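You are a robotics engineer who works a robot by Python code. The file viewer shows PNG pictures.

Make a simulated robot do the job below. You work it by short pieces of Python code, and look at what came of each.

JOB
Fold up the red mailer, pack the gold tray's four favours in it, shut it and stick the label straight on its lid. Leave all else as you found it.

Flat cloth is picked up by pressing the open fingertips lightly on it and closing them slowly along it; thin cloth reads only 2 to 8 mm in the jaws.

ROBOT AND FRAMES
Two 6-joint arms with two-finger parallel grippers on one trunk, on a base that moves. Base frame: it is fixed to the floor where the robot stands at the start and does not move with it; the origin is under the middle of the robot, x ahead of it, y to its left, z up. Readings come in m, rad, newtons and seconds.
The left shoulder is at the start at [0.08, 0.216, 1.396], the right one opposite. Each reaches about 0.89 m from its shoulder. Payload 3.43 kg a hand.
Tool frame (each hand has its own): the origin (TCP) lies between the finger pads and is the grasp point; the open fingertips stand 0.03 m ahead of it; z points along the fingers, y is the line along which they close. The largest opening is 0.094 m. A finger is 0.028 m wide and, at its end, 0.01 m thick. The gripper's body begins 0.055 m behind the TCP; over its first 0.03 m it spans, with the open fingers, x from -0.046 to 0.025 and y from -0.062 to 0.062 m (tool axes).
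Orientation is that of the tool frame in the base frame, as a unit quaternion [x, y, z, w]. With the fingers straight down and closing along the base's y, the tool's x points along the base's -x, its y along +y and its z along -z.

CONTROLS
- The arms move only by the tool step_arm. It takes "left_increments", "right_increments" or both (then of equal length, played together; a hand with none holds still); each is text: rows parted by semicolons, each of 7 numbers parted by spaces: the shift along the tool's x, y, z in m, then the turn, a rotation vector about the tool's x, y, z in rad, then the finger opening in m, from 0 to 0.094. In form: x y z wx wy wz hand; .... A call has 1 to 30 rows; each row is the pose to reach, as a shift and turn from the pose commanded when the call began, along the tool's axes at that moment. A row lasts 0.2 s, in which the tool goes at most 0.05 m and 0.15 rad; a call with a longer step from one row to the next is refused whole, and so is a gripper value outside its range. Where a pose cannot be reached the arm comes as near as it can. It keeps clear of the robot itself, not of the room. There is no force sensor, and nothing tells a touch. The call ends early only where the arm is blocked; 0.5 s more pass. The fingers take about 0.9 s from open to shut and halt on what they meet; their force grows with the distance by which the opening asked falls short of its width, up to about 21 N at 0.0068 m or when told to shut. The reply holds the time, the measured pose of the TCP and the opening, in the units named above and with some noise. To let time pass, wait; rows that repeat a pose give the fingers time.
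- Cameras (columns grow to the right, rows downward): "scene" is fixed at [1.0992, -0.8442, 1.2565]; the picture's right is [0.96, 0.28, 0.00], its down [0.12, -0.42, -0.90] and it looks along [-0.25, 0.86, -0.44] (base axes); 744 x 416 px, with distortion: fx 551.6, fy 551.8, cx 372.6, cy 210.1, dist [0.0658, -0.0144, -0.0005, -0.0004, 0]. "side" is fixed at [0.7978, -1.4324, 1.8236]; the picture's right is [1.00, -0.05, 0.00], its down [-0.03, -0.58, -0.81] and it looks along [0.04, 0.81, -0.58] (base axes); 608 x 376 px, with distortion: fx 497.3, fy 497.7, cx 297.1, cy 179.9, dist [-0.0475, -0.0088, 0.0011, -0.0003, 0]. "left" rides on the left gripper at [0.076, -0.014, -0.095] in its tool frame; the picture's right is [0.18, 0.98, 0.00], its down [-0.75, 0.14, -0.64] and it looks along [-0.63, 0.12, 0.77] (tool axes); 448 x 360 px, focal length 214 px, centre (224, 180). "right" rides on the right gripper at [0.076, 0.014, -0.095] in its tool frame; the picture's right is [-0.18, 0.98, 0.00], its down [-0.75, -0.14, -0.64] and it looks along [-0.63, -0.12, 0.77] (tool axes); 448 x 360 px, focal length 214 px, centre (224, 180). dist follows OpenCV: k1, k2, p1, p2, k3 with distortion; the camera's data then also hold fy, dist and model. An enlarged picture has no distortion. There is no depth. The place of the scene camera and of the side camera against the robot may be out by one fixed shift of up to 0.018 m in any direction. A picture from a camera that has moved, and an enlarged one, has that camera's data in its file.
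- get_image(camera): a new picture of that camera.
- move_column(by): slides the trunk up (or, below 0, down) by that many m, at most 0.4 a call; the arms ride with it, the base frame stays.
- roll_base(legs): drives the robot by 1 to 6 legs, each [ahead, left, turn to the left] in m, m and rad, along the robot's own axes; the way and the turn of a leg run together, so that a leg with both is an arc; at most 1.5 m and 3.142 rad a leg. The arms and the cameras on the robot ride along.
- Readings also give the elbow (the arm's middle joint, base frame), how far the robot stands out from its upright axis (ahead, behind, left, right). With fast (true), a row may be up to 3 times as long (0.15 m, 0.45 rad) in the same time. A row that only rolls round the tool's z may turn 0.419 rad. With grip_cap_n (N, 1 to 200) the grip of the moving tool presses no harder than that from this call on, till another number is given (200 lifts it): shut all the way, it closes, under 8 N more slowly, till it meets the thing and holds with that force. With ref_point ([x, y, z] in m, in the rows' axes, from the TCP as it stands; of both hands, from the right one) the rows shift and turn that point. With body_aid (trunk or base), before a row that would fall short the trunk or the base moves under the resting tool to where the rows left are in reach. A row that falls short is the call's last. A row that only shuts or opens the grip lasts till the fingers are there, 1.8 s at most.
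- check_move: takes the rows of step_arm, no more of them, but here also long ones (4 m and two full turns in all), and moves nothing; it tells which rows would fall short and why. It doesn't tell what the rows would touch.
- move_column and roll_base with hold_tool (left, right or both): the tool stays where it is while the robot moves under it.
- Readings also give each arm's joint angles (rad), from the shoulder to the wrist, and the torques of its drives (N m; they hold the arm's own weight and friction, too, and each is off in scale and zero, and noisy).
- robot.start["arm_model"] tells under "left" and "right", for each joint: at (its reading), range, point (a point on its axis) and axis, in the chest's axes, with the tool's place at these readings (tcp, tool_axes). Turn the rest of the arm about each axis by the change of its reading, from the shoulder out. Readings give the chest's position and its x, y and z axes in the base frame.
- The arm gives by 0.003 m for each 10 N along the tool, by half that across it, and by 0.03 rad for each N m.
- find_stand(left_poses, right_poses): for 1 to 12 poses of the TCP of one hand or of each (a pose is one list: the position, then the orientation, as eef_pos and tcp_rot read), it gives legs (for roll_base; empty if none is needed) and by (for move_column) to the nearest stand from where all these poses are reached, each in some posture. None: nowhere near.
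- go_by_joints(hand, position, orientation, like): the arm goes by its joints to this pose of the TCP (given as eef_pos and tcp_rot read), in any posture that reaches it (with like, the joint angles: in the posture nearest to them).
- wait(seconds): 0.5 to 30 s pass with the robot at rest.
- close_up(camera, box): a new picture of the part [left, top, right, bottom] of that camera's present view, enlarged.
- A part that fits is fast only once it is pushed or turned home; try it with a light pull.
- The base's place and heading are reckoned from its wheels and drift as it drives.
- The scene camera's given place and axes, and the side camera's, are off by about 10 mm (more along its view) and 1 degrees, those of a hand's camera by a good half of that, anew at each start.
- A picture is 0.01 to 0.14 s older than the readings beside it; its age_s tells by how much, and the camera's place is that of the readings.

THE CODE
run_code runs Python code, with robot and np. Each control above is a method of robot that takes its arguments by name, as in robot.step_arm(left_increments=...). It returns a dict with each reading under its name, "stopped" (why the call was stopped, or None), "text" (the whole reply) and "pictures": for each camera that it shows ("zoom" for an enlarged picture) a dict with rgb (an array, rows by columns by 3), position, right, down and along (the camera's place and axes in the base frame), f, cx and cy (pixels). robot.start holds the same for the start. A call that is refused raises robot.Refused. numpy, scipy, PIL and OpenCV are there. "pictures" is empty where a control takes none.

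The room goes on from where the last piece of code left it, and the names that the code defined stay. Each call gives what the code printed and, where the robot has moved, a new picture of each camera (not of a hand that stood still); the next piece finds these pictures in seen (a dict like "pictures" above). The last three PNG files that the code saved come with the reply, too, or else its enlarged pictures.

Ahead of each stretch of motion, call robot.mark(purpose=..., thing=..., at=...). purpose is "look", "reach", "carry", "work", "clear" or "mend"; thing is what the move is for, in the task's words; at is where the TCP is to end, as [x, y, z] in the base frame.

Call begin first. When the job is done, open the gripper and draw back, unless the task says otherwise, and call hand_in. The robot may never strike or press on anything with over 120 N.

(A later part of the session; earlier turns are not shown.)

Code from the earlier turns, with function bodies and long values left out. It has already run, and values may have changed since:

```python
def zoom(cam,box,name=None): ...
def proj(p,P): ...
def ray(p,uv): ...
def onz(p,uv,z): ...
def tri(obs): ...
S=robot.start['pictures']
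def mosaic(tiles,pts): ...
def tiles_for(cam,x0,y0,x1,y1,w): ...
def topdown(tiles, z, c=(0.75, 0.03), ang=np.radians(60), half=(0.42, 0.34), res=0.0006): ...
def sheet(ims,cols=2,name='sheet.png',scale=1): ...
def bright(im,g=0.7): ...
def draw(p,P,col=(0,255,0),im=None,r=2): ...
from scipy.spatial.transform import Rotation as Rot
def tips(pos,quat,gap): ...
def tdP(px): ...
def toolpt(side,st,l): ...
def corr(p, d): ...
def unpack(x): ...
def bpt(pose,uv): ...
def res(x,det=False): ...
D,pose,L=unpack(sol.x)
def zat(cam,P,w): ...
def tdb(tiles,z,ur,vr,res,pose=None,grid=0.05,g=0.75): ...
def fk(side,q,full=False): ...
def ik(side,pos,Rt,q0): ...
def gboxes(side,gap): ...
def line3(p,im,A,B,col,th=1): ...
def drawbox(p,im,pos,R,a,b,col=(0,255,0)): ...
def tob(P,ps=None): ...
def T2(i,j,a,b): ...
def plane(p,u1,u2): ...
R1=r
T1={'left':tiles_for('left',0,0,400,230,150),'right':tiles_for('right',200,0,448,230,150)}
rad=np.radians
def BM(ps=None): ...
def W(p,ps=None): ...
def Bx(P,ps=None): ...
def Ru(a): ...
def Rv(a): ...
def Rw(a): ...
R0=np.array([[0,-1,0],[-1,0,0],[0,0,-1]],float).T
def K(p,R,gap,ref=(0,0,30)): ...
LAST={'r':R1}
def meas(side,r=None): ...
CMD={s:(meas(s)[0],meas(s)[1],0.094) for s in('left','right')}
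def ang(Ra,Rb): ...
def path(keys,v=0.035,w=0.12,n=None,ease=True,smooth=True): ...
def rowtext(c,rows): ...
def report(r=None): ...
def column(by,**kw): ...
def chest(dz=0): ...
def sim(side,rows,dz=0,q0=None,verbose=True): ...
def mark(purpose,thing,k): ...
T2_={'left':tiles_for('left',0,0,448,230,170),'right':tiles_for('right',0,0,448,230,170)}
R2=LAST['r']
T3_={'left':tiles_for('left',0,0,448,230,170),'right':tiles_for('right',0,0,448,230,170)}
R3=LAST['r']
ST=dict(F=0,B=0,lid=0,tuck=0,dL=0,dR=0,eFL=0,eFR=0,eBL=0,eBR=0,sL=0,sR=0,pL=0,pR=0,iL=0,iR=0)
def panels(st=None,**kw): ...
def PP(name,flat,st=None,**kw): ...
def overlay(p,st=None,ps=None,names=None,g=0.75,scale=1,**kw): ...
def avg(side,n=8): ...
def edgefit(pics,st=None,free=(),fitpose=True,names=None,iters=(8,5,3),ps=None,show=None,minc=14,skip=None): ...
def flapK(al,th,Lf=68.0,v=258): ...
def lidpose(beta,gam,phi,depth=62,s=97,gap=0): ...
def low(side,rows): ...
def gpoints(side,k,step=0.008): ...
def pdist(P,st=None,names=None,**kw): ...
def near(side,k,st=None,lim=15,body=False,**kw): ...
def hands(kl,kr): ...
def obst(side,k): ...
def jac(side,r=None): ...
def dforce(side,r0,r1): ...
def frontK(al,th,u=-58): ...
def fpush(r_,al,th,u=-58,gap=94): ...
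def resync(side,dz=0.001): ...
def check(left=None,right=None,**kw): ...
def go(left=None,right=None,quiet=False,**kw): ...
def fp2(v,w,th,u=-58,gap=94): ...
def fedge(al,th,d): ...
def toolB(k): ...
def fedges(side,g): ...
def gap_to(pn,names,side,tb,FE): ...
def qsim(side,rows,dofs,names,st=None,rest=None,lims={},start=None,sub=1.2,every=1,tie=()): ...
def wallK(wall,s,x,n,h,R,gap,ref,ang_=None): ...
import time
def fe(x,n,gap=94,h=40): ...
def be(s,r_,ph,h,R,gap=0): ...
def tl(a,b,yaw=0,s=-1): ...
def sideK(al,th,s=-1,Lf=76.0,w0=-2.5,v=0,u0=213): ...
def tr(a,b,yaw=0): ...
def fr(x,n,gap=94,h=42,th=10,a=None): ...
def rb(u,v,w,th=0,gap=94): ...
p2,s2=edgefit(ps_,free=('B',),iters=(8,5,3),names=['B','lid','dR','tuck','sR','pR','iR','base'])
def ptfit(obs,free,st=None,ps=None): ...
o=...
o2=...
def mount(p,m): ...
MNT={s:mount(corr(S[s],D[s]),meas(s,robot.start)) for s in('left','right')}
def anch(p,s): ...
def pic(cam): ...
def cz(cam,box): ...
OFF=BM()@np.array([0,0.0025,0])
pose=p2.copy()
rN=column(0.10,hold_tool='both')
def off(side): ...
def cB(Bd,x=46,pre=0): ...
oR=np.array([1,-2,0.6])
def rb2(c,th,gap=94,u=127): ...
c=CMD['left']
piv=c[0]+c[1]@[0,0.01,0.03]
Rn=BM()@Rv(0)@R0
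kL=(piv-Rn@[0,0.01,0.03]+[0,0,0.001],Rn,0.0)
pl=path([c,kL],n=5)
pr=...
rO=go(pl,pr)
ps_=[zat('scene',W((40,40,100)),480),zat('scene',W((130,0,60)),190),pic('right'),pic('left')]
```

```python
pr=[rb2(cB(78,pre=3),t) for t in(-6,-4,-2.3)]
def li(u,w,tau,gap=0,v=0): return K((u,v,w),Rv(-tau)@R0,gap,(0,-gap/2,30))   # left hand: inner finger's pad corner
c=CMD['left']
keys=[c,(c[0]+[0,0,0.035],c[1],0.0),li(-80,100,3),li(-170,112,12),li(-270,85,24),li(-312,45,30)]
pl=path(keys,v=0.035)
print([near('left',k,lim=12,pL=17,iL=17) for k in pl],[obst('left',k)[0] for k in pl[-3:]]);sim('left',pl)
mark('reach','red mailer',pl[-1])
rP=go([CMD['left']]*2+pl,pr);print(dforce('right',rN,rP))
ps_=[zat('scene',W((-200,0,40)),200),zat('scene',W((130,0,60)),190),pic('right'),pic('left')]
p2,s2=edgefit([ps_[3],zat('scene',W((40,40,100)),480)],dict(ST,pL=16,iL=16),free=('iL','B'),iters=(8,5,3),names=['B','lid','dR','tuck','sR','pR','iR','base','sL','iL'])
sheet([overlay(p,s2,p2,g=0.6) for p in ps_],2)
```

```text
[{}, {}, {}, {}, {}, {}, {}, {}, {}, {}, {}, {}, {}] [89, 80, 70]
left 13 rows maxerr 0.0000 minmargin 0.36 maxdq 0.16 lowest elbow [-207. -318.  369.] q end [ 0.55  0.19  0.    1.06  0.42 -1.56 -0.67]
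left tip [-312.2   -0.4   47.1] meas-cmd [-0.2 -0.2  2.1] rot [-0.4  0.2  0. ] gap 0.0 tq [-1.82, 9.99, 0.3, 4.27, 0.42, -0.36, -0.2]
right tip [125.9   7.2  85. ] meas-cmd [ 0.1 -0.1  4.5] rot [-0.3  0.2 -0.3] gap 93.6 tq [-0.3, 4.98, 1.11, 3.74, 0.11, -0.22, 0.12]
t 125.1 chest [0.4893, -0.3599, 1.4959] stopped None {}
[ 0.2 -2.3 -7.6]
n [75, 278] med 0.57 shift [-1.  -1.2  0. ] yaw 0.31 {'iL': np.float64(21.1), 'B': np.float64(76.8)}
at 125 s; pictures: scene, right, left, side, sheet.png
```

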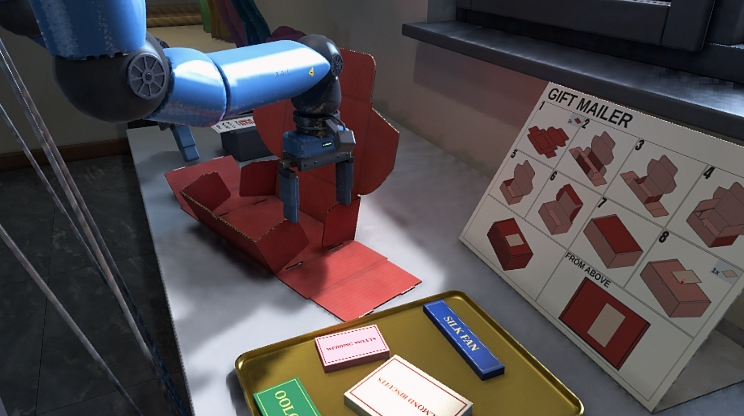

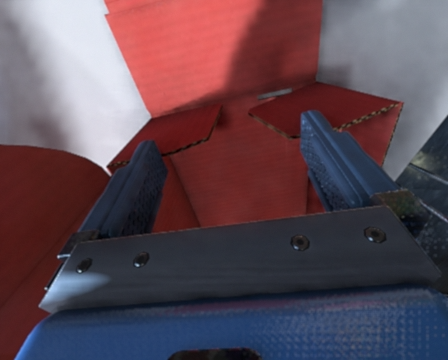

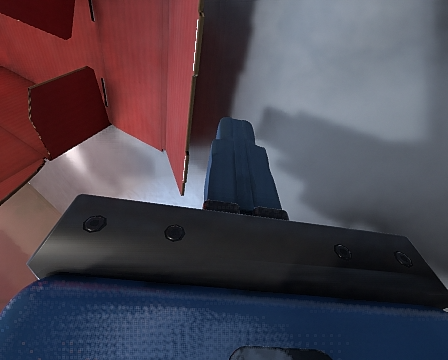

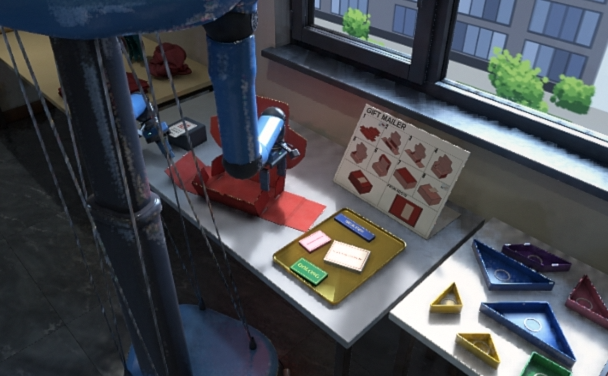

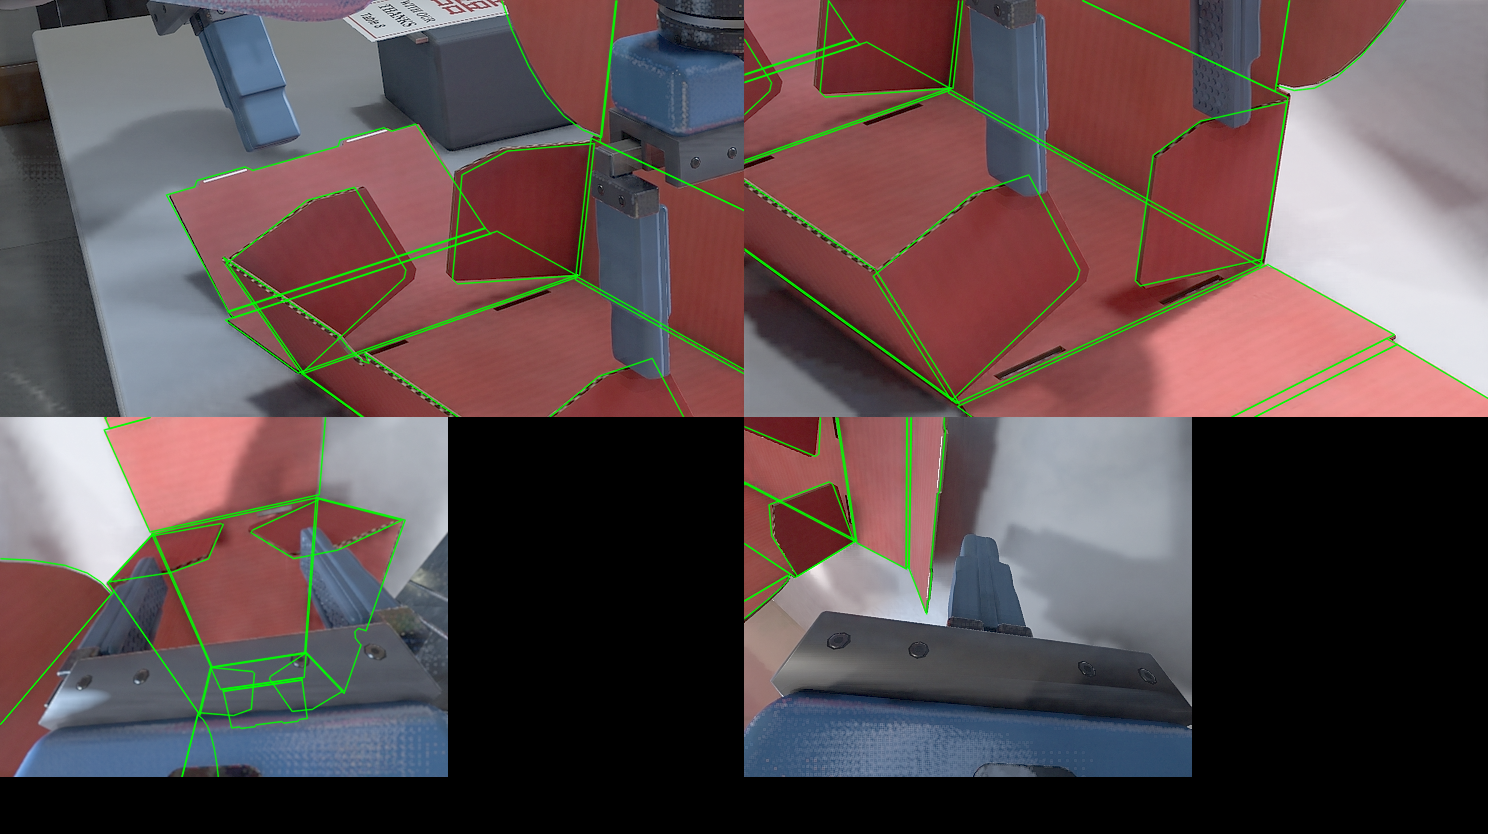

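```python
from scipy.optimize import minimize
LEN=np.array([82,6.3,79.]);K2=np.array([.14,.13,.13]);WT=np.array([.066,.005,.06])
def chain(th):
    A=np.cumsum(th);d=np.stack([-np.cos(A),np.sin(A)],1);return np.vstack([[0,0],np.cumsum(d*LEN[:,None],0)])+[-128,-1.5],d
def hand2(k):
    u,w,tau,gap=k;t=rad(tau);ex=np.array([np.cos(t),np.sin(t)]);ez=np.array([-np.sin(t),np.cos(t)])
    # rectangles (x0,x1,z0,z1) from the inner pad corner; their origins move with each finger
    o=np.array([u,w]);oo=o-gap*ex;oc=o-gap/2*ex
    return ex,ez,[(o,(0,10,0,28)),(o,(0,14,28,88)),(oo,(-10,0,0,28)),(oo,(-14,0,28,88)),(oc,(-52,52,88,120))]
def contacts(th,H):
    V,d=chain(th);ex,ez,RS=H;out=[]
    for j,(o,(x0,x1,z0,z1)) in enumerate(RS):
        for cx in(x0,x1):
            c=o+cx*ex+z0*ez
            for i in(0,2):
                s=(c-V[i])@d[i]
                if 0<s<LEN[i]:
                    n=np.array([-d[i][1],d[i][0]]);h=(c-V[i])@n
                    if abs(h)<8: out.append((('c',j,cx,i),h-1.5,s))
        for i in(1,2,3):
            q=V[i]-o;x,z=q@ex,q@ez;dx=max(x0-x,x-x1);dz=max(z0-z,z-z1)
            sd=np.hypot(max(dx,0),max(dz,0))+min(max(dx,dz),0)
            if sd<8: out.append((('v',j,i,dx>dz),sd-1.5,z if dx>dz else x))
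    return out
def roll2(keys,mu,th0=(0,16,21),rest0=(0,16,21),step=1.2,quiet=False):
    th=rad(np.array(th0,float));rest=np.array(rest0,float);log=[];prev={};kc=8.
    for a,b in zip(keys[:-1],keys[1:]):
        a=np.array(a,float);b=np.array(b,float);m=int(np.ceil(max(np.hypot(*(b-a)[:2]),abs(b[2]-a[2])*1.2,abs(b[3]-a[3]))/step))+1
        for s in np.arange(1,m+1)/m:
            H=hand2(a+(b-a)*s);t0=th.copy();rr=rad(rest)
            def E(t):
                V,d=chain(t);e=500*(K2*(t-rr)**2).sum()+(WT*(V[:-1,1]+V[1:,1])/2).sum()+300*((t-t0)**2).sum()
                for key,g,tp in contacts(t,H):
                    if -4<g<0: e+=0.5*kc*g*g
                    if key in prev: e+=mu*prev[key][0]*np.sqrt((tp-prev[key][1])**2+0.0025)
                return e
            th=minimize(E,th,method='SLSQP',bounds=[(0,rad(90.5)),(0,rad(100)),(0,rad(100))],options=dict(maxiter=40,ftol=1e-5)).x
            prev={key:(min(-g*kc,15),tp) for key,g,tp in contacts(th,H) if -4<g<0}
            rest=np.maximum(rest,0.61*(np.degrees(th)-19))
        V,_=chain(th)
        log.append('%s -> sig %.0f abs %.0f edge %s %s'%(b.tolist(),np.degrees(th[0]),np.degrees(th.sum()),V[3].round(),[(k[0],k[1],k[3] if k[0]=='c' else k[2],round(v[1]),round(v[0],1)) for k,v in prev.items()]))
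    if not quiet: print('mu',mu);print('\n'.join(log))
    return np.degrees(th),rest
keysA=[(-312,45,30,0),(-296,12,30,0),(-275,12,30,0),(-255,24,30,0),(-235,40,30,0),(-215,58,30,0),(-193,78,32,0),(-170,93,34,0),(-148,102,35,0),(-128,104,35,0)]
t0=time.time()
for mu in(0,0.5,1.0): roll2(keysA,mu)
print(time.time()-t0)
```

```text
mu 0
[-296.0, 12.0, 30.0, 0.0] -> sig 0 abs 35 edge [-281.   46.] []
[-275.0, 12.0, 30.0, 0.0] -> sig 0 abs 38 edge [-278.   49.] [('v', 1, 3, 34, np.float64(0.1))]
[-255.0, 24.0, 30.0, 0.0] -> sig 2 abs 45 edge [-272.   59.] []
[-235.0, 40.0, 30.0, 0.0] -> sig 6 abs 44 edge [-272.   64.] [('c', 2, 2, 38, np.float64(2.6))]
[-215.0, 58.0, 30.0, 0.0] -> sig 1 abs 36 edge [-280.   48.] []
[-193.0, 78.0, 32.0, 0.0] -> sig 0 abs 35 edge [-281.   46.] []
[-170.0, 93.0, 34.0, 0.0] -> sig 0 abs 35 edge [-281.   46.] []
[-148.0, 102.0, 35.0, 0.0] -> sig 0 abs 35 edge [-281.   46.] []
[-128.0, 104.0, 35.0, 0.0] -> sig 0 abs 35 edge [-281.   46.] []
mu 0.5
[-296.0, 12.0, 30.0, 0.0] -> sig 0 abs 35 edge [-281.   46.] []
[-275.0, 12.0, 30.0, 0.0] -> sig 0 abs 38 edge [-278.   49.] [('v', 1, 3, 34, np.float64(0.1))]
[-255.0, 24.0, 30.0, 0.0] -> sig 0 abs 44 edge [-273.   55.] [('c', 0, 2, 42, np.float64(8.9)), ('v', 1, 3, 36, np.float64(12.6)), ('v', 3, 3, 36, np.float64(11.4))]
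[-235.0, 40.0, 30.0, 0.0] -> sig 7 abs 55 edge [-260.   76.] [('c', 0, 2, 35, np.float64(12.4)), ('c', 2, 2, 35, np.float64(12.4))]
[-215.0, 58.0, 30.0, 0.0] -> sig 0 abs 35 edge [-280.   46.] []
[-193.0, 78.0, 32.0, 0.0] -> sig 0 abs 35 edge [-281.   46.] []
[-170.0, 93.0, 34.0, 0.0] -> sig 0 abs 35 edge [-281.   46.] []
[-148.0, 102.0, 35.0, 0.0] -> sig 0 abs 35 edge [-281.   46.] []
[-128.0, 104.0, 35.0, 0.0] -> sig 0 abs 35 edge [-281.   46.] []
mu 1.0
[-296.0, 12.0, 30.0, 0.0] -> sig 0 abs 35 edge [-281.   46.] []
[-275.0, 12.0, 30.0, 0.0] -> sig 0 abs 38 edge [-278.   49.] [('v', 1, 3, 34, np.float64(0.1))]
[-255.0, 24.0, 30.0, 0.0] -> sig 0 abs 46 edge [-270.   58.] []
[-235.0, 40.0, 30.0, 0.0] -> sig 3 abs 49 edge [-267.   65.] [('c', 3, 2, 69, np.float64(5.1)), ('v', 3, 3, 38, np.float64(4.0))]
[-215.0, 58.0, 30.0, 0.0] -> sig 0 abs 36 edge [-280.   46.] []
[-193.0, 78.0, 32.0, 0.0] -> sig 0 abs 35 edge [-281.   46.] []
[-170.0, 93.0, 34.0, 0.0] -> sig 0 abs 35 edge [-281.   46.] []
[-148.0, 102.0, 35.0, 0.0] -> sig 0 abs 35 edge [-281.   46.] []
[-128.0, 104.0, 35.0, 0.0] -> sig 0 abs 35 edge [-281.   46.] []
14.20955514907837
at 125 s; pictures: none, as the robot has not moved
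```

```python
def roll2(keys,mu,th0=(0,16,21),rest0=(0,16,21),step=0.8,quiet=False):
    th=rad(np.array(th0,float));rest=np.array(rest0,float);log=[];prev={};kc=5.
    hi=rad(np.array([90.5,100,100]));bd=np.array([0.014,0.02,0.02])
    for a,b in zip(keys[:-1],keys[1:]):
        a=np.array(a,float);b=np.array(b,float);m=int(np.ceil(max(np.hypot(*(b-a)[:2]),abs(b[2]-a[2])*1.2,abs(b[3]-a[3]))/step))+1
        for s in np.arange(1,m+1)/m:
            H=hand2(a+(b-a)*s);rr=rad(rest)
            C0={k:(g,tp) for k,g,tp in contacts(th,H) if g>-3.5};Jg={k:np.zeros(3) for k in C0};Jt={k:np.zeros(3) for k in C0};gg=np.zeros(3)
            def grav(t): V,_=chain(t);return (WT*(V[:-1,1]+V[1:,1])/2).sum()
            for i in range(3):
                t=th.copy();t[i]+=1e-5;gg[i]=(grav(t)-grav(th))/1e-5
                for k,g,tp in contacts(t,H):
                    if k in C0: Jg[k][i]=(g-C0[k][0])/1e-5;Jt[k][i]=(tp-C0[k][1])/1e-5
            N={k:prev[k][0] for k in prev if k in C0}
            dx=np.zeros(3)
            for it in range(2):
                def E(y):
                    d=y/100;e=500*(K2*(th+d-rr)**2).sum()+gg@d+100*d@d;gr=1000*K2*(th+d-rr)+gg+200*d
                    for k,(g,tp) in C0.items():
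                        g=g+Jg[k]@d
                        if g<0: e+=.5*kc*g*g;gr=gr+kc*g*Jg[k]
                        if k in N and k in prev:
                            sl=tp+Jt[k]@d-prev[k][1];q=np.sqrt(sl*sl+0.004);e+=mu*N[k]*q;gr=gr+mu*N[k]*sl/q*Jt[k]
                    return e,gr/100
                dx=minimize(E,dx*100,jac=True,method='L-BFGS-B',bounds=list(zip(100*np.maximum(-bd,-th),100*np.minimum(bd,hi-th)))).x/100
                N={k:0.5*N.get(k,0)+0.5*max(0,-(g+Jg[k]@dx)*kc) for k,(g,tp) in C0.items()}
            th=th+dx
            prev={key:(min(-g*kc,15),tp) for key,g,tp in contacts(th,H) if -3.5<g<0}
            rest=np.maximum(rest,0.61*(np.degrees(th)-19))
        V,_=chain(th)
        log.append('%s -> sig %.0f abs %.0f edge %s %s'%(b.astype(int).tolist(),np.degrees(th[0]),np.degrees(th.sum()),V[3].round(),' '.join('%s%d/%d@%.0f:%.1fN'%(k[0],k[1],k[3] if k[0]=='c' else k[2],v[1],v[0]) for k,v in prev.items())))
    if not quiet: print('mu',mu);print('\n'.join(log))
    return np.degrees(th),rest
t0=time.time()
for mu in(0,0.5,1.0): roll2(keysA,mu)
print(time.time()-t0)
```

```text
mu 0
[-296, 12, 30, 0] -> sig 0 abs 35 edge [-281.   46.] 
[-275, 12, 30, 0] -> sig 0 abs 38 edge [-278.   49.] v1/3@34:0.0N
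[-255, 24, 30, 0] -> sig 5 abs 52 edge [-264.   70.] v1/3@45:0.2N
[-235, 40, 30, 0] -> sig 12 abs 67 edge [-244.   92.] c1/2@57:0.4N
[-215, 58, 30, 0] -> sig 29 abs 84 edge [-211.  122.] c0/2@19:0.9N
[-193, 78, 32, 0] -> sig 43 abs 106 edge [-168.  136.] c0/2@23:1.1N
[-170, 93, 34, 0] -> sig 40 abs 127 edge [-143.  120.] c0/2@50:1.1N
[-148, 102, 35, 0] -> sig 38 abs 136 edge [-136.  109.] c0/2@75:0.9N
[-128, 104, 35, 0] -> sig 33 abs 142 edge [-134.   98.] c2/2@78:0.3N v2/3@-9:0.6N
mu 0.5
[-296, 12, 30, 0] -> sig 0 abs 35 edge [-281.   46.] 
[-275, 12, 30, 0] -> sig 0 abs 38 edge [-278.   49.] v1/3@34:0.1N
[-255, 24, 30, 0] -> sig 4 abs 53 edge [-263.   69.] v1/3@43:0.2N
[-235, 40, 30, 0] -> sig 10 abs 68 edge [-243.   91.] c0/2@30:0.3N c1/2@59:0.2N
[-215, 58, 30, 0] -> sig 22 abs 94 edge [-201.  114.] c0/2@28:1.3N
[-193, 78, 32, 0] -> sig 40 abs 110 edge [-166.  131.] c0/2@28:1.2N
[-170, 93, 34, 0] -> sig 56 abs 119 edge [-136.  142.] c0/2@29:0.8N
[-148, 102, 35, 0] -> sig 64 abs 131 edge [-112.  138.] c0/2@38:0.8N
[-128, 104, 35, 0] -> sig 68 abs 144 edge [-93. 128.] c0/2@47:0.8N
mu 1.0
[-296, 12, 30, 0] -> sig 0 abs 35 edge [-281.   46.] 
[-275, 12, 30, 0] -> sig 0 abs 38 edge [-278.   49.] v1/3@34:0.1N
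[-255, 24, 30, 0] -> sig 1 abs 54 edge [-262.   67.] v1/3@41:0.3N
[-235, 40, 30, 0] -> sig 8 abs 71 edge [-239.   88.] c0/2@34:0.9N
[-215, 58, 30, 0] -> sig 19 abs 97 edge [-200.  109.] c0/2@33:1.3N
[-193, 78, 32, 0] -> sig 36 abs 113 edge [-165.  125.] c0/2@33:1.2N
[-170, 93, 34, 0] -> sig 53 abs 122 edge [-136.  137.] c0/2@33:0.9N
[-148, 102, 35, 0] -> sig 67 abs 128 edge [-111.  142.] c0/2@34:0.6N
[-128, 104, 35, 0] -> sig 75 abs 139 edge [-88. 136.] c0/2@38:0.7N
7.227320194244385
at 125 s; pictures: none, as the robot has not moved
```

```python
keysA=[(-312,45,30,0),(-298,14,30,0),(-276,11,30,0),(-253,21,30,0),(-233,38,30,0),(-214,57,30,0),(-194,78,32,0),(-172,93,34,0),(-150,101,36,0),(-135,104,37,0)]
def po(uo,wo,tau,gap): return (uo+gap*np.cos(rad(tau)),wo+gap*np.sin(rad(tau)),tau,gap)
keysB=[keysA[-1],(-128,105,38,48),po(-146,71,38,52),po(-131,68,34,54),po(-130.5,62,20,54),po(-130.5,52,6,52),po(-130.5,42,0,42),po(-130.5,38,0,26),po(-130.5,38,0,11)]
for mu in(0.3,1.0):
    th,rs=roll2(keysA,mu,quiet=True);print(th.round());roll2(keysB,mu,th,rs)
pl=path([CMD['left']]+[li(*k) for k in keysA[1:]],v=0.017)
sim('left',pl);print(float(low('left',pl)),min(obst('left',k)[0] for k in pl),[near('left',k,lim=12,body=True) for k in pl[-3:]],len(pl))
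```

```text
[58. 41. 44.]
mu 0.3
[-128, 105, 38, 48] -> sig 30 abs 140 edge [-139.   96.] c2/2@45:1.6N
[-105, 103, 38, 52] -> sig 35 abs 163 edge [-118.   75.] c2/2@42:1.8N
[-86, 98, 34, 54] -> sig 34 abs 169 edge [-116.   66.] c2/2@56:1.4N
[-79, 80, 20, 54] -> sig 30 abs 169 edge [-120.   61.] c2/2@59:1.4N
[-78, 57, 6, 52] -> sig 27 abs 172 edge [-122.   52.] c2/2@70:1.2N
[-88, 42, 0, 42] -> sig 25 abs 178 edge [-122.   41.] c2/2@71:1.3N
[-104, 38, 0, 26] -> sig 23 abs 180 edge [-123.   37.] c2/2@62:0.6N c2/2@72:0.8N
[-119, 38, 0, 11] -> sig 22 abs 179 edge [-124.   37.] c2/2@62:0.2N c2/2@72:1.1N
[72. 30. 32.]
mu 1.0
[-128, 105, 38, 48] -> sig 72 abs 140 edge [-91. 134.] c0/2@42:0.7N
[-105, 103, 38, 52] -> sig 84 abs 152 edge [-65. 123.] c0/2@34:0.8N
[-86, 98, 34, 54] -> sig 90 abs 163 edge [-48. 108.] c0/2@39:0.9N
[-79, 80, 20, 54] -> sig 90 abs 187 edge [-44.  75.] c0/2@43:1.3N
[-78, 57, 6, 52] -> sig 90 abs 212 edge [-55.  41.] c0/2@50:1.5N
[-88, 42, 0, 42] -> sig 89 abs 230 edge [-73.  21.] c0/2@53:1.6N v3/1@38:0.7N
[-104, 38, 0, 26] -> sig 89 abs 248 edge [-94.   9.] c0/2@48:2.1N c3/0@68:0.9N v3/1@42:2.2N
[-119, 38, 0, 11] -> sig 89 abs 266 edge [-118.    3.] c0/2@44:2.6N c3/0@68:0.9N v3/1@42:2.2N
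left 16 rows maxerr 0.0000 minmargin 0.40 maxdq 0.08 lowest elbow [-212. -303.  369.] q end [ 0.16 -0.05  0.    1.49  0.63 -1.59 -0.25]
6.5 48 [{}, {}, {}] 16
at 125 s; pictures: none, as the robot has not moved
```

```python
mark('work','red mailer',pl[-1])
rQ=go(pl)
ST.update(B=77,sL=68,pL=34,iL=36)
ps_=[zat('scene',W((-140,0,80)),200),pic('left'),pic('right'),zat('side',W((-140,0,80)),110)]
sheet([overlay(p,g=0.6) for p in ps_],2)
```

```text
left tip [-137.    -0.8  104.9] meas-cmd [-1.8 -0.6  1. ] rot [-0.5  0.4  0.3] gap 0.0 tq [-0.95, 7.33, -0.02, 4.74, 0.96, -0.03, -0.27]
right tip [126.    6.9  85. ] meas-cmd [ 0.2 -0.3  4.5] rot [-0.2  0.4 -0.2] gap 93.6 tq [-0.09, 4.99, 1.0, 4.34, -0.04, -0.19, 0.08]
t 128.7 chest [0.4901, -0.3617, 1.4953] stopped None {}
at 129 s; pictures: scene, left, side, sheet.png
```

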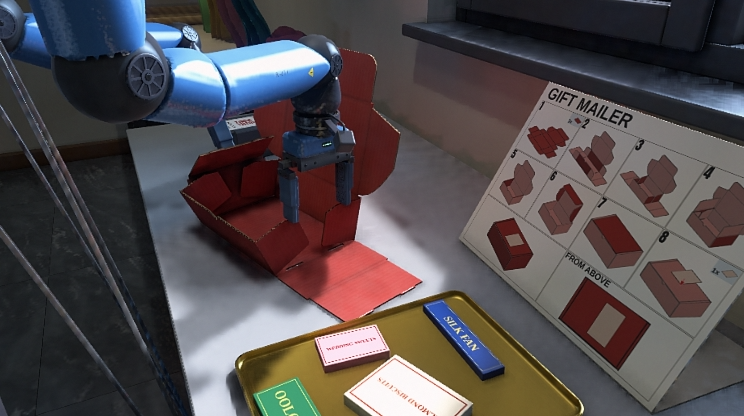

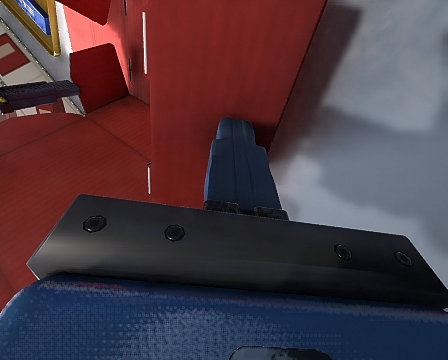

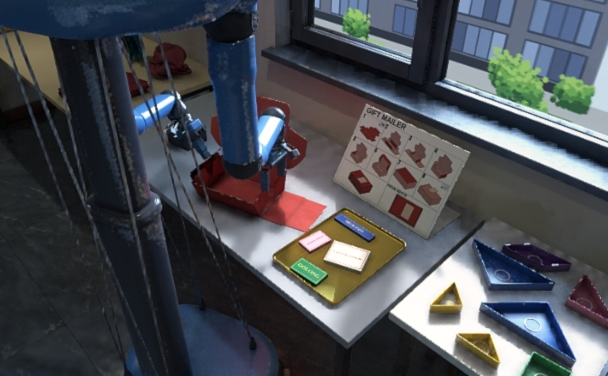

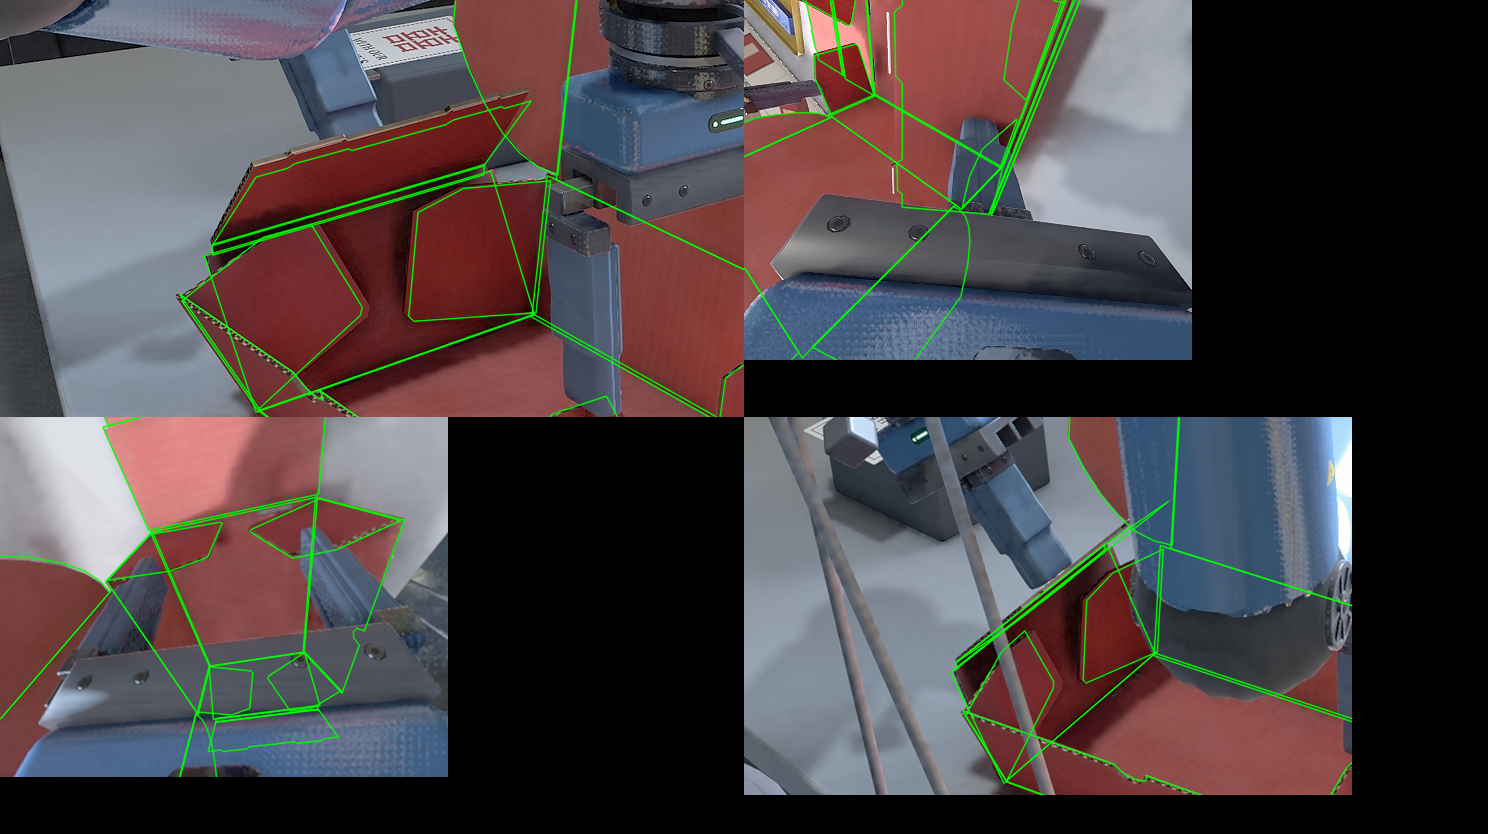

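```python
def hold2(s,pre=3.0):
    Pb=cB(78+12*s,pre=pre);a=rad(69.5-22*s);rf=94.4-pre-0.5
    Pf=np.array([-82.1+rf*np.cos(a),-1.5+rf*np.sin(a)]);d=Pb-Pf
    return rb2(Pb,np.degrees(np.arctan2(d[1],d[0])),min(94,np.linalg.norm(d)-8.5)),Pb.round(1),Pf.round(1),round(float(np.degrees(np.arctan2(d[1],d[0]))),1)
ss=[0,0.05,0.17,0.32,0.47,0.62,0.77,0.9,1,1]
H=[hold2(s) for s in ss];print([(h[1:],round(h[0][2]*1000)) for h in H[::3]])
gl=[hold2(s)[0][2] for s in(0.1,0.25,0.4,0.55,0.7,0.85,1,1,1,1)]
pr=[(h[0][0],h[0][1],g) for h,g in zip(H,gl)]
pl=path([CMD['left'],li(-124,106,37)],n=5)
print(near('right',pr[-1],body=True,lim=25,B=90,F=90),hands(pl[-1],pr[-1]))
mark('work','red mailer',pr[-1])
rR=go(pl,pr);print(dforce('right',rN,rR))
ST.update(B=90,F=90,sL=78,pL=31,iL=33,eFL=88,eBL=88)
ps_=[zat('scene',W((-140,0,80)),200),zat('scene',W((130,0,60)),190),pic('right'),zat('side',W((-140,0,80)),110)]
sheet([overlay(p,g=0.6) for p in ps_],2)
```

```text
[((array([52.3, 79.2]), array([-50.3,  83.6]), -2.5), 94), ((array([47. , 77.1]), array([-40.1,  79.1]), -1.3), 79), ((array([39.8, 73.4]), array([-26.8,  70.7]), 2.4), 58), ((array([36.2, 71.3]), array([-20.7,  65.5]), 5.8), 49)]
{'lid': 23, 'dR': 23} 204
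left tip [-125.3   -1.4  108. ] meas-cmd [-1.2 -1.3  2. ] rot [-0.4  0.3  0.2] gap 0.0 tq [-1.91, 7.4, -0.06, 4.64, 0.73, 0.09, -0.26]
right tip [126.1  11.7  72.6] meas-cmd [ 0.3 -2.6  4.3] rot [ 0.6  0.2 -0.2] gap 47.9 tq [0.35, 4.99, 0.9, 2.99, -0.35, 0.56, 0.15]
t 131.4 chest [0.4877, -0.3637, 1.4953] stopped None {}
[  1.2   2.5 -12.8]
at 131 s; pictures: scene, right, left, side, sheet.png
```

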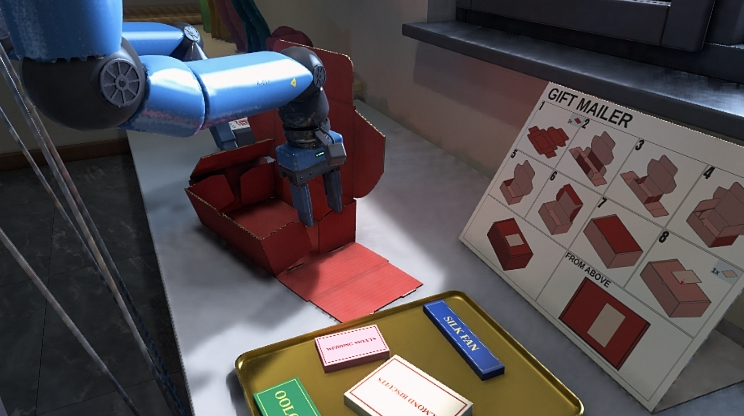

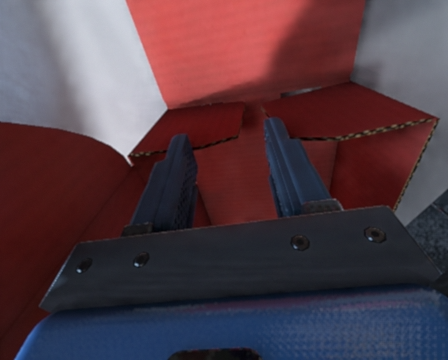

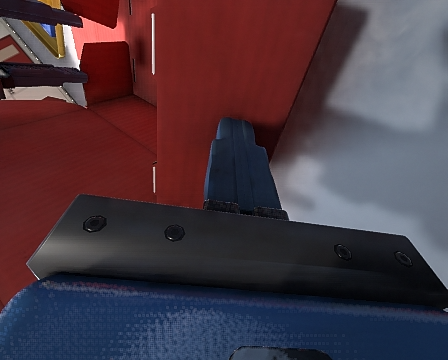

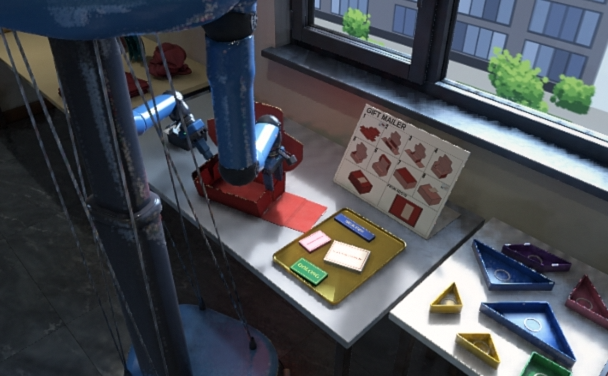

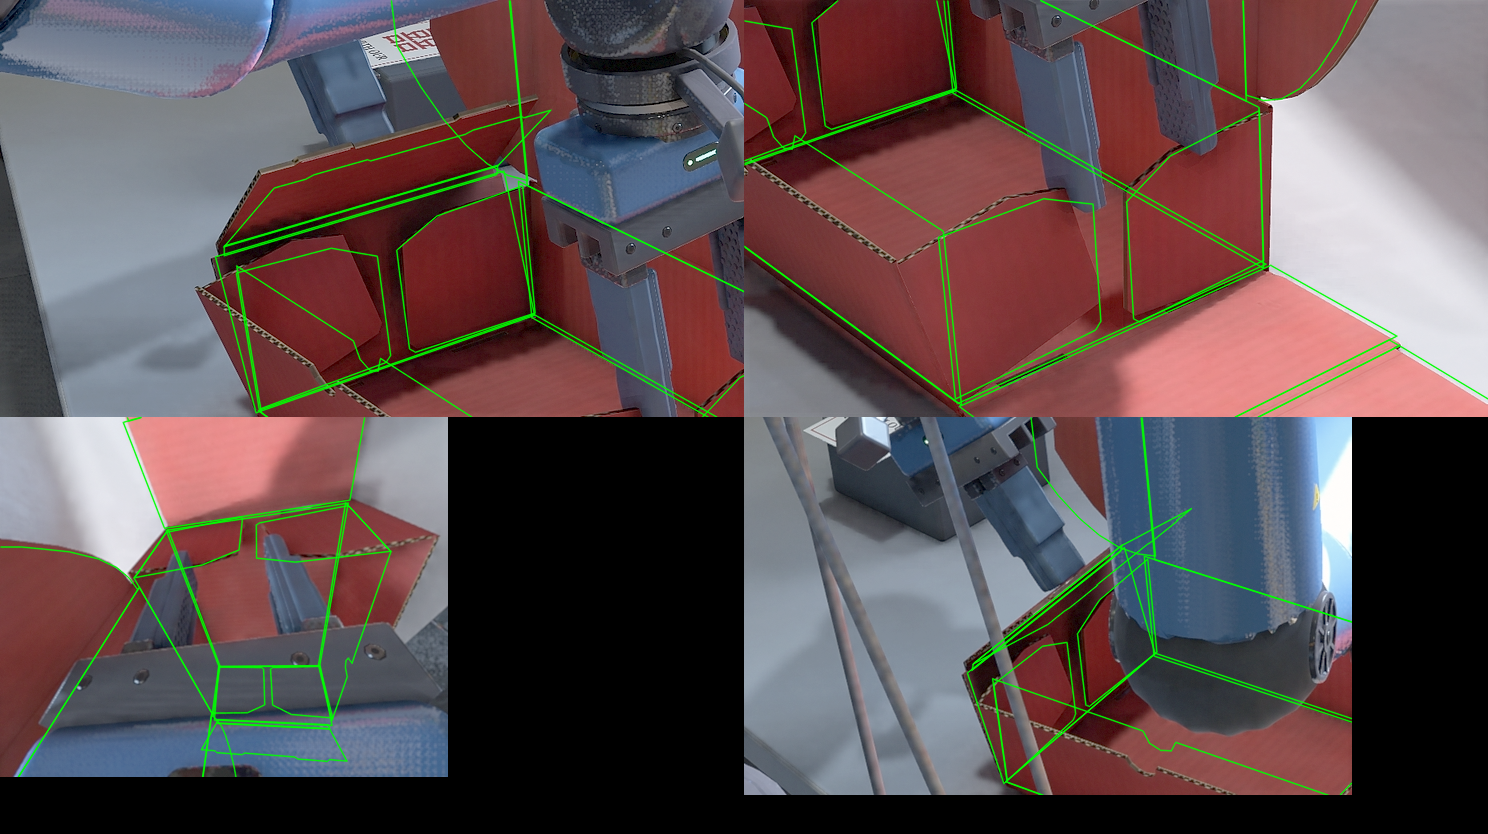

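```python
p2,s2=edgefit([zat('scene',W((40,40,100)),480),zat('scene',W((200,0,0)),230)],dict(ST,B=87,F=76),free=('B',),iters=(8,5,3),names=['B','lid','dR','tuck','sR','pR','iR','base'])
q=[zat('scene',W((125,-20,70)),110),zat('right',W((125,-20,70)),110),zat('left',W((125,-10,60)),75),zat('scene',W((125,-82,40)),130)]
sheet([bright(p['rgb'],0.55) for p in q],2)
```

```text
n [246, 93] med 0.48 shift [ 1.2 -3.1  0. ] yaw -0.08 {'B': np.float64(85.4)}
at 131 s; pictures: sheet.png
```

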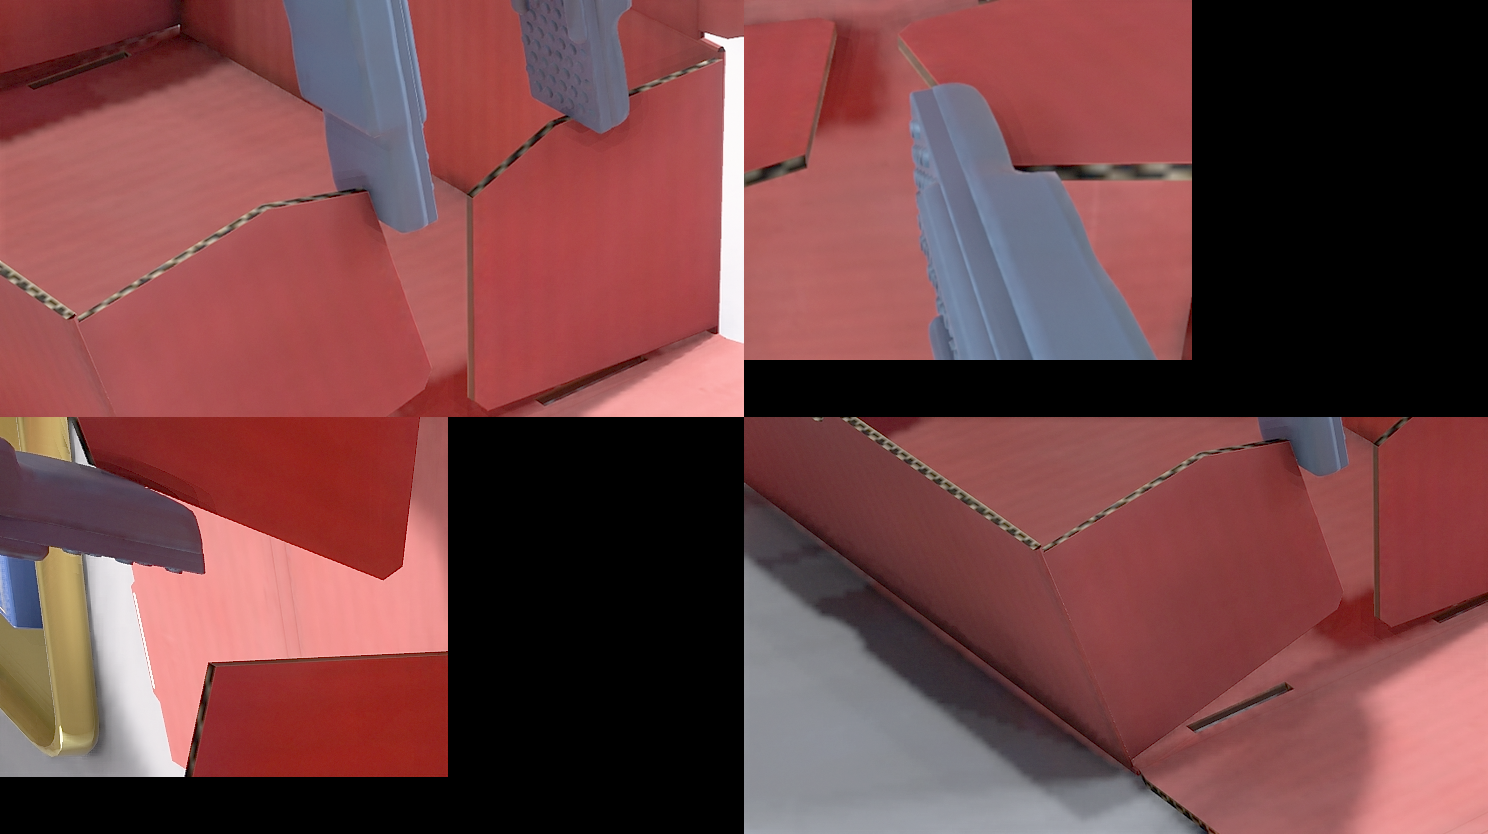

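```python
pose=p2.copy();ST['B']=85.4
o=ptfit([(q[3],'eFR',(177.4,-157,-3),(456,38)),(q[3],'eFR',(202.2,-144.8,-3),(548,24)),(q[3],'eFR',(202.2,-88,-3),(598,173)),(q[3],'F',(125.7,-162.8,-3),(298,133))],['F','eFR'],dict(ST,F=75))
ST.update(o)
m=meas('right');Pb=Bx(m[0]+m[1]@[0,-m[2]/2,0.03]);c=CMD['right'];Pc=Bx(c[0]+c[1]@[0,-c[2]/2,0.03])
d=Pb[1:]-[82.1,-1.5];dc=Pc[1:]-[82.1,-1.5];print(Pb,Pc,np.hypot(*d),np.degrees(np.arctan2(d[1],d[0])),np.hypot(*dc),np.degrees(np.arctan2(dc[1],dc[0])))
for f in(68,70,73,76): print(f,[PP('eFR',q_,F=f).round(1) for q_ in((177.4,-157,-1.5),(202.2,-144.8,-1.5))])
```

```text
{'F': np.float64(76.8), 'eFR': np.float64(90.1)} res mm [ 0.7  0.7 -1.8  1.2 -1.9  3.3 -2.6 -1.6]
[124.9361  38.7929  75.2394] [124.6955  41.4836  70.6943] 88.11610470521326 119.43776299462154 82.83546342776097 119.36201038662453
68 [array([125.6, -62.2,  87.3]), array([125.6, -34.7,  85.3])]
70 [array([125.6, -59.1,  86.6]), array([125.6, -31.7,  83.6])]
73 [array([125.6, -54.6,  85.2]), array([125.6, -27.3,  80.8])]
76 [array([125.6, -50.1,  83.7]), array([125.6, -23. ,  77.8])]
at 131 s; pictures: none, as the robot has not moved
```

```python
def pol(a,r_=83.3): return np.array([82.1+r_*np.cos(rad(a)),-1.5+r_*np.sin(rad(a))])
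seq=[(117.5,0,48),(115.5,-5,48),(114.5,-8,48),(114.5,-8.5,52),(114.5,-9,59),(115,-9,66),(116,-9.5,73),(117.5,-10,80),(119,-10.5,87),(121,-11,94),(122.5,-11.5,94),(123,-11.5,94)]
gl=[48,49,53,60,67,74,81,88,94,94,94,94]
pr=[rb(124.7,*pol(a),t,g) for a,t,g in seq];pr=[(k[0],k[1],g/1000) for k,g in zip(pr,gl)]
print(near('right',pr[-1],body=True,lim=25,B=89))
mark('mend','red mailer',pr[-1])
rS=go(right=pr);print(dforce('right',rN,rS))
q=[zat('scene',W((125,-10,70)),170),zat('left',W((125,-10,60)),110),pic('right'),zat('scene',W((-125,0,60)),190)]
sheet([overlay(p,B=89,F=72,g=0.55) for p in q],2)
```

```text
{'lid': 10, 'tuck': 9, 'dR': 10}
left tip [-126.2    3.8  106.9] meas-cmd [-0.8  1.   1. ] rot [-0.5  0.3  0.2] gap 0.0 tq [-1.93, 7.32, 0.28, 4.53, 0.8, 0.06, -0.19]
right tip [123.4  -4.9  81.3] meas-cmd [-1.2  3.5  3.8] rot [ 1.8  0.1 -0.1] gap 94.2 tq [-0.51, 0.26, 1.0, 1.48, 0.6, -1.44, 0.09]
t 134.2 chest [0.4885, -0.36, 1.4954] stopped None {}
[  0.2  -9.  -10.1]
at 134 s; pictures: scene, right, side, sheet.png
```

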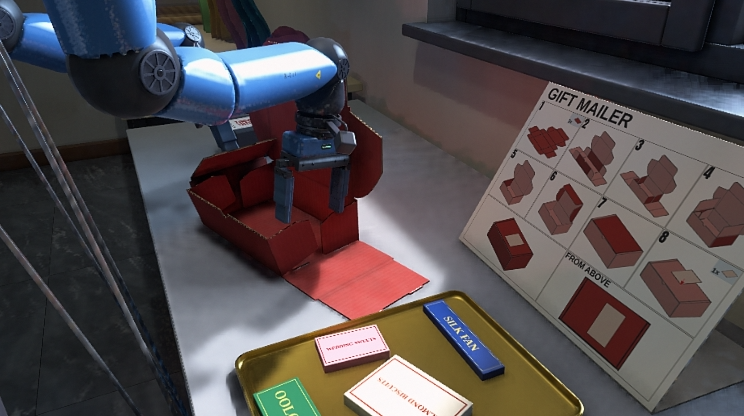

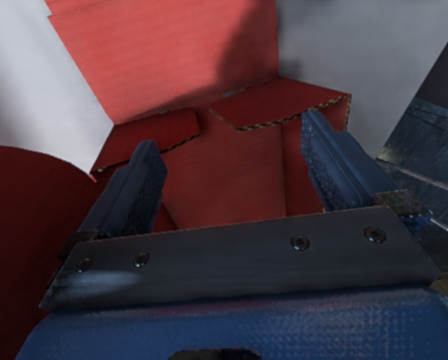

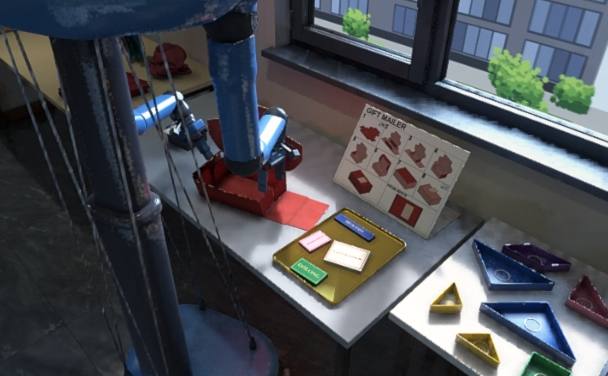

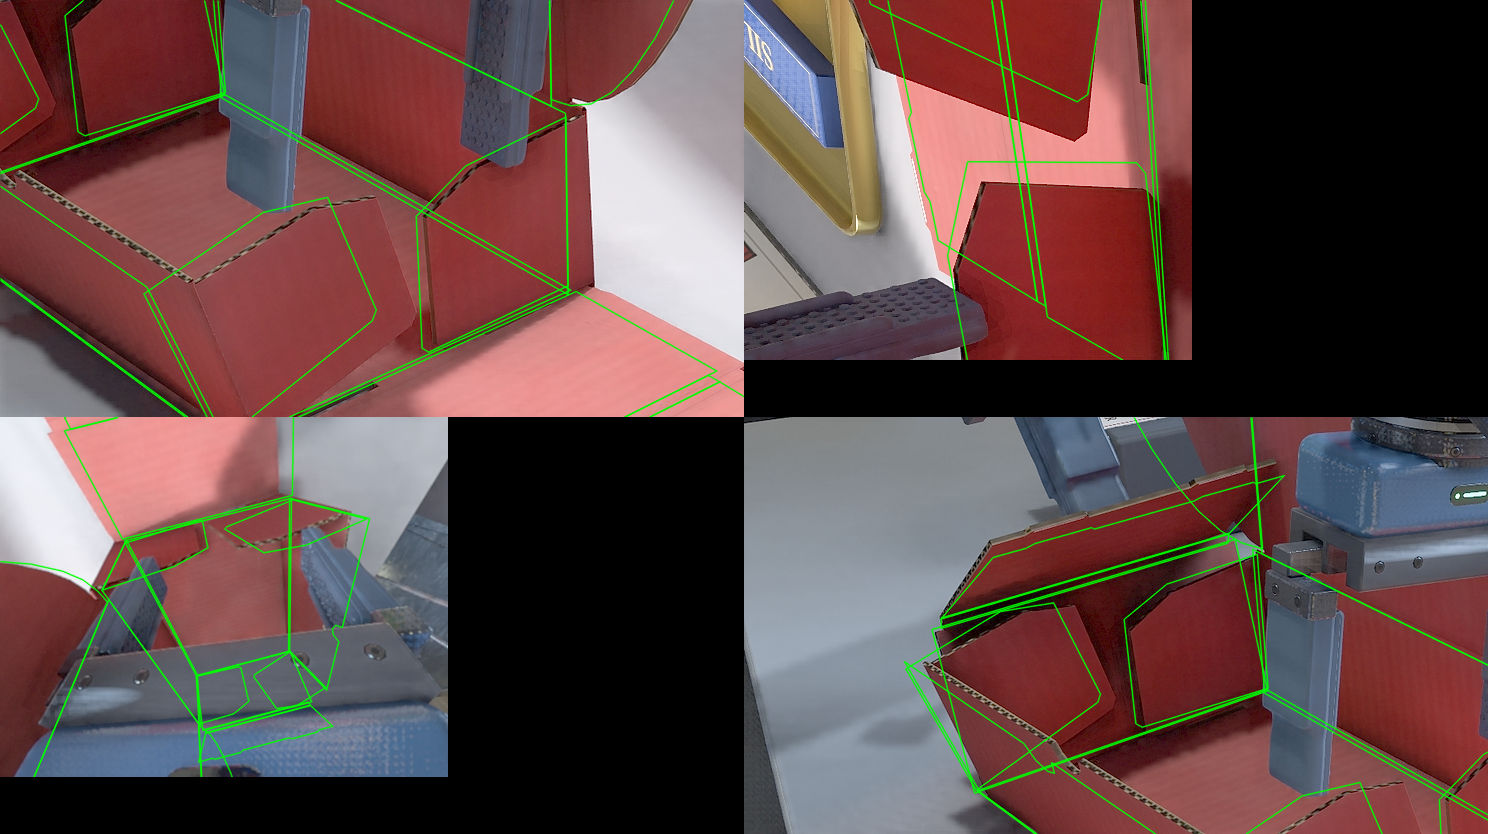

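```python
pp=[zat('scene',W((40,40,100)),480),zat('scene',W((200,0,0)),230),zat('side',W((150,0,20)),130),pic('right')]
p2,s2=edgefit(pp,dict(ST,B=91,F=76),free=('B',),iters=(16,12,8,5,3),names=['B','lid','dR','tuck','sR','pR','iR','base'])
p2,s2=edgefit(pp,s2,free=('B',),ps=p2,iters=(5,3),names=['B','lid','dR','tuck','sR','pR','iR','base'])
o=ptfit([(q[0],'eFR',(177.4,-157,-3),(311,210)),(q[0],'eFR',(202.2,-144.8,-3),(376,198)),(q[0],'eFR',(202.2,-88,-3),(415,315)),(q[0],'F',(125.7,-162.8,-3),(191,282))],['F','eFR'],s2,p2)
s2.update(o)
sheet([overlay(p,s2,p2,g=0.55) for p in (pp[0],q[0],q[3],pp[3])],2)
```

```text
n [257, 98, 137, 60] med 0.5 shift [3.4 4.5 0. ] yaw 1.77 {'B': np.float64(90.4)}
n [258, 98, 132, 53] med 0.5 shift [3.3 4.6 0. ] yaw 1.76 {'B': np.float64(90.4)}
{'F': np.float64(76.5), 'eFR': np.float64(89.6)} res mm [ 0.5  0.6 -0.8  1.3 -1.6  1.8 -1.9 -0.9]
at 134 s; pictures: sheet.png
```

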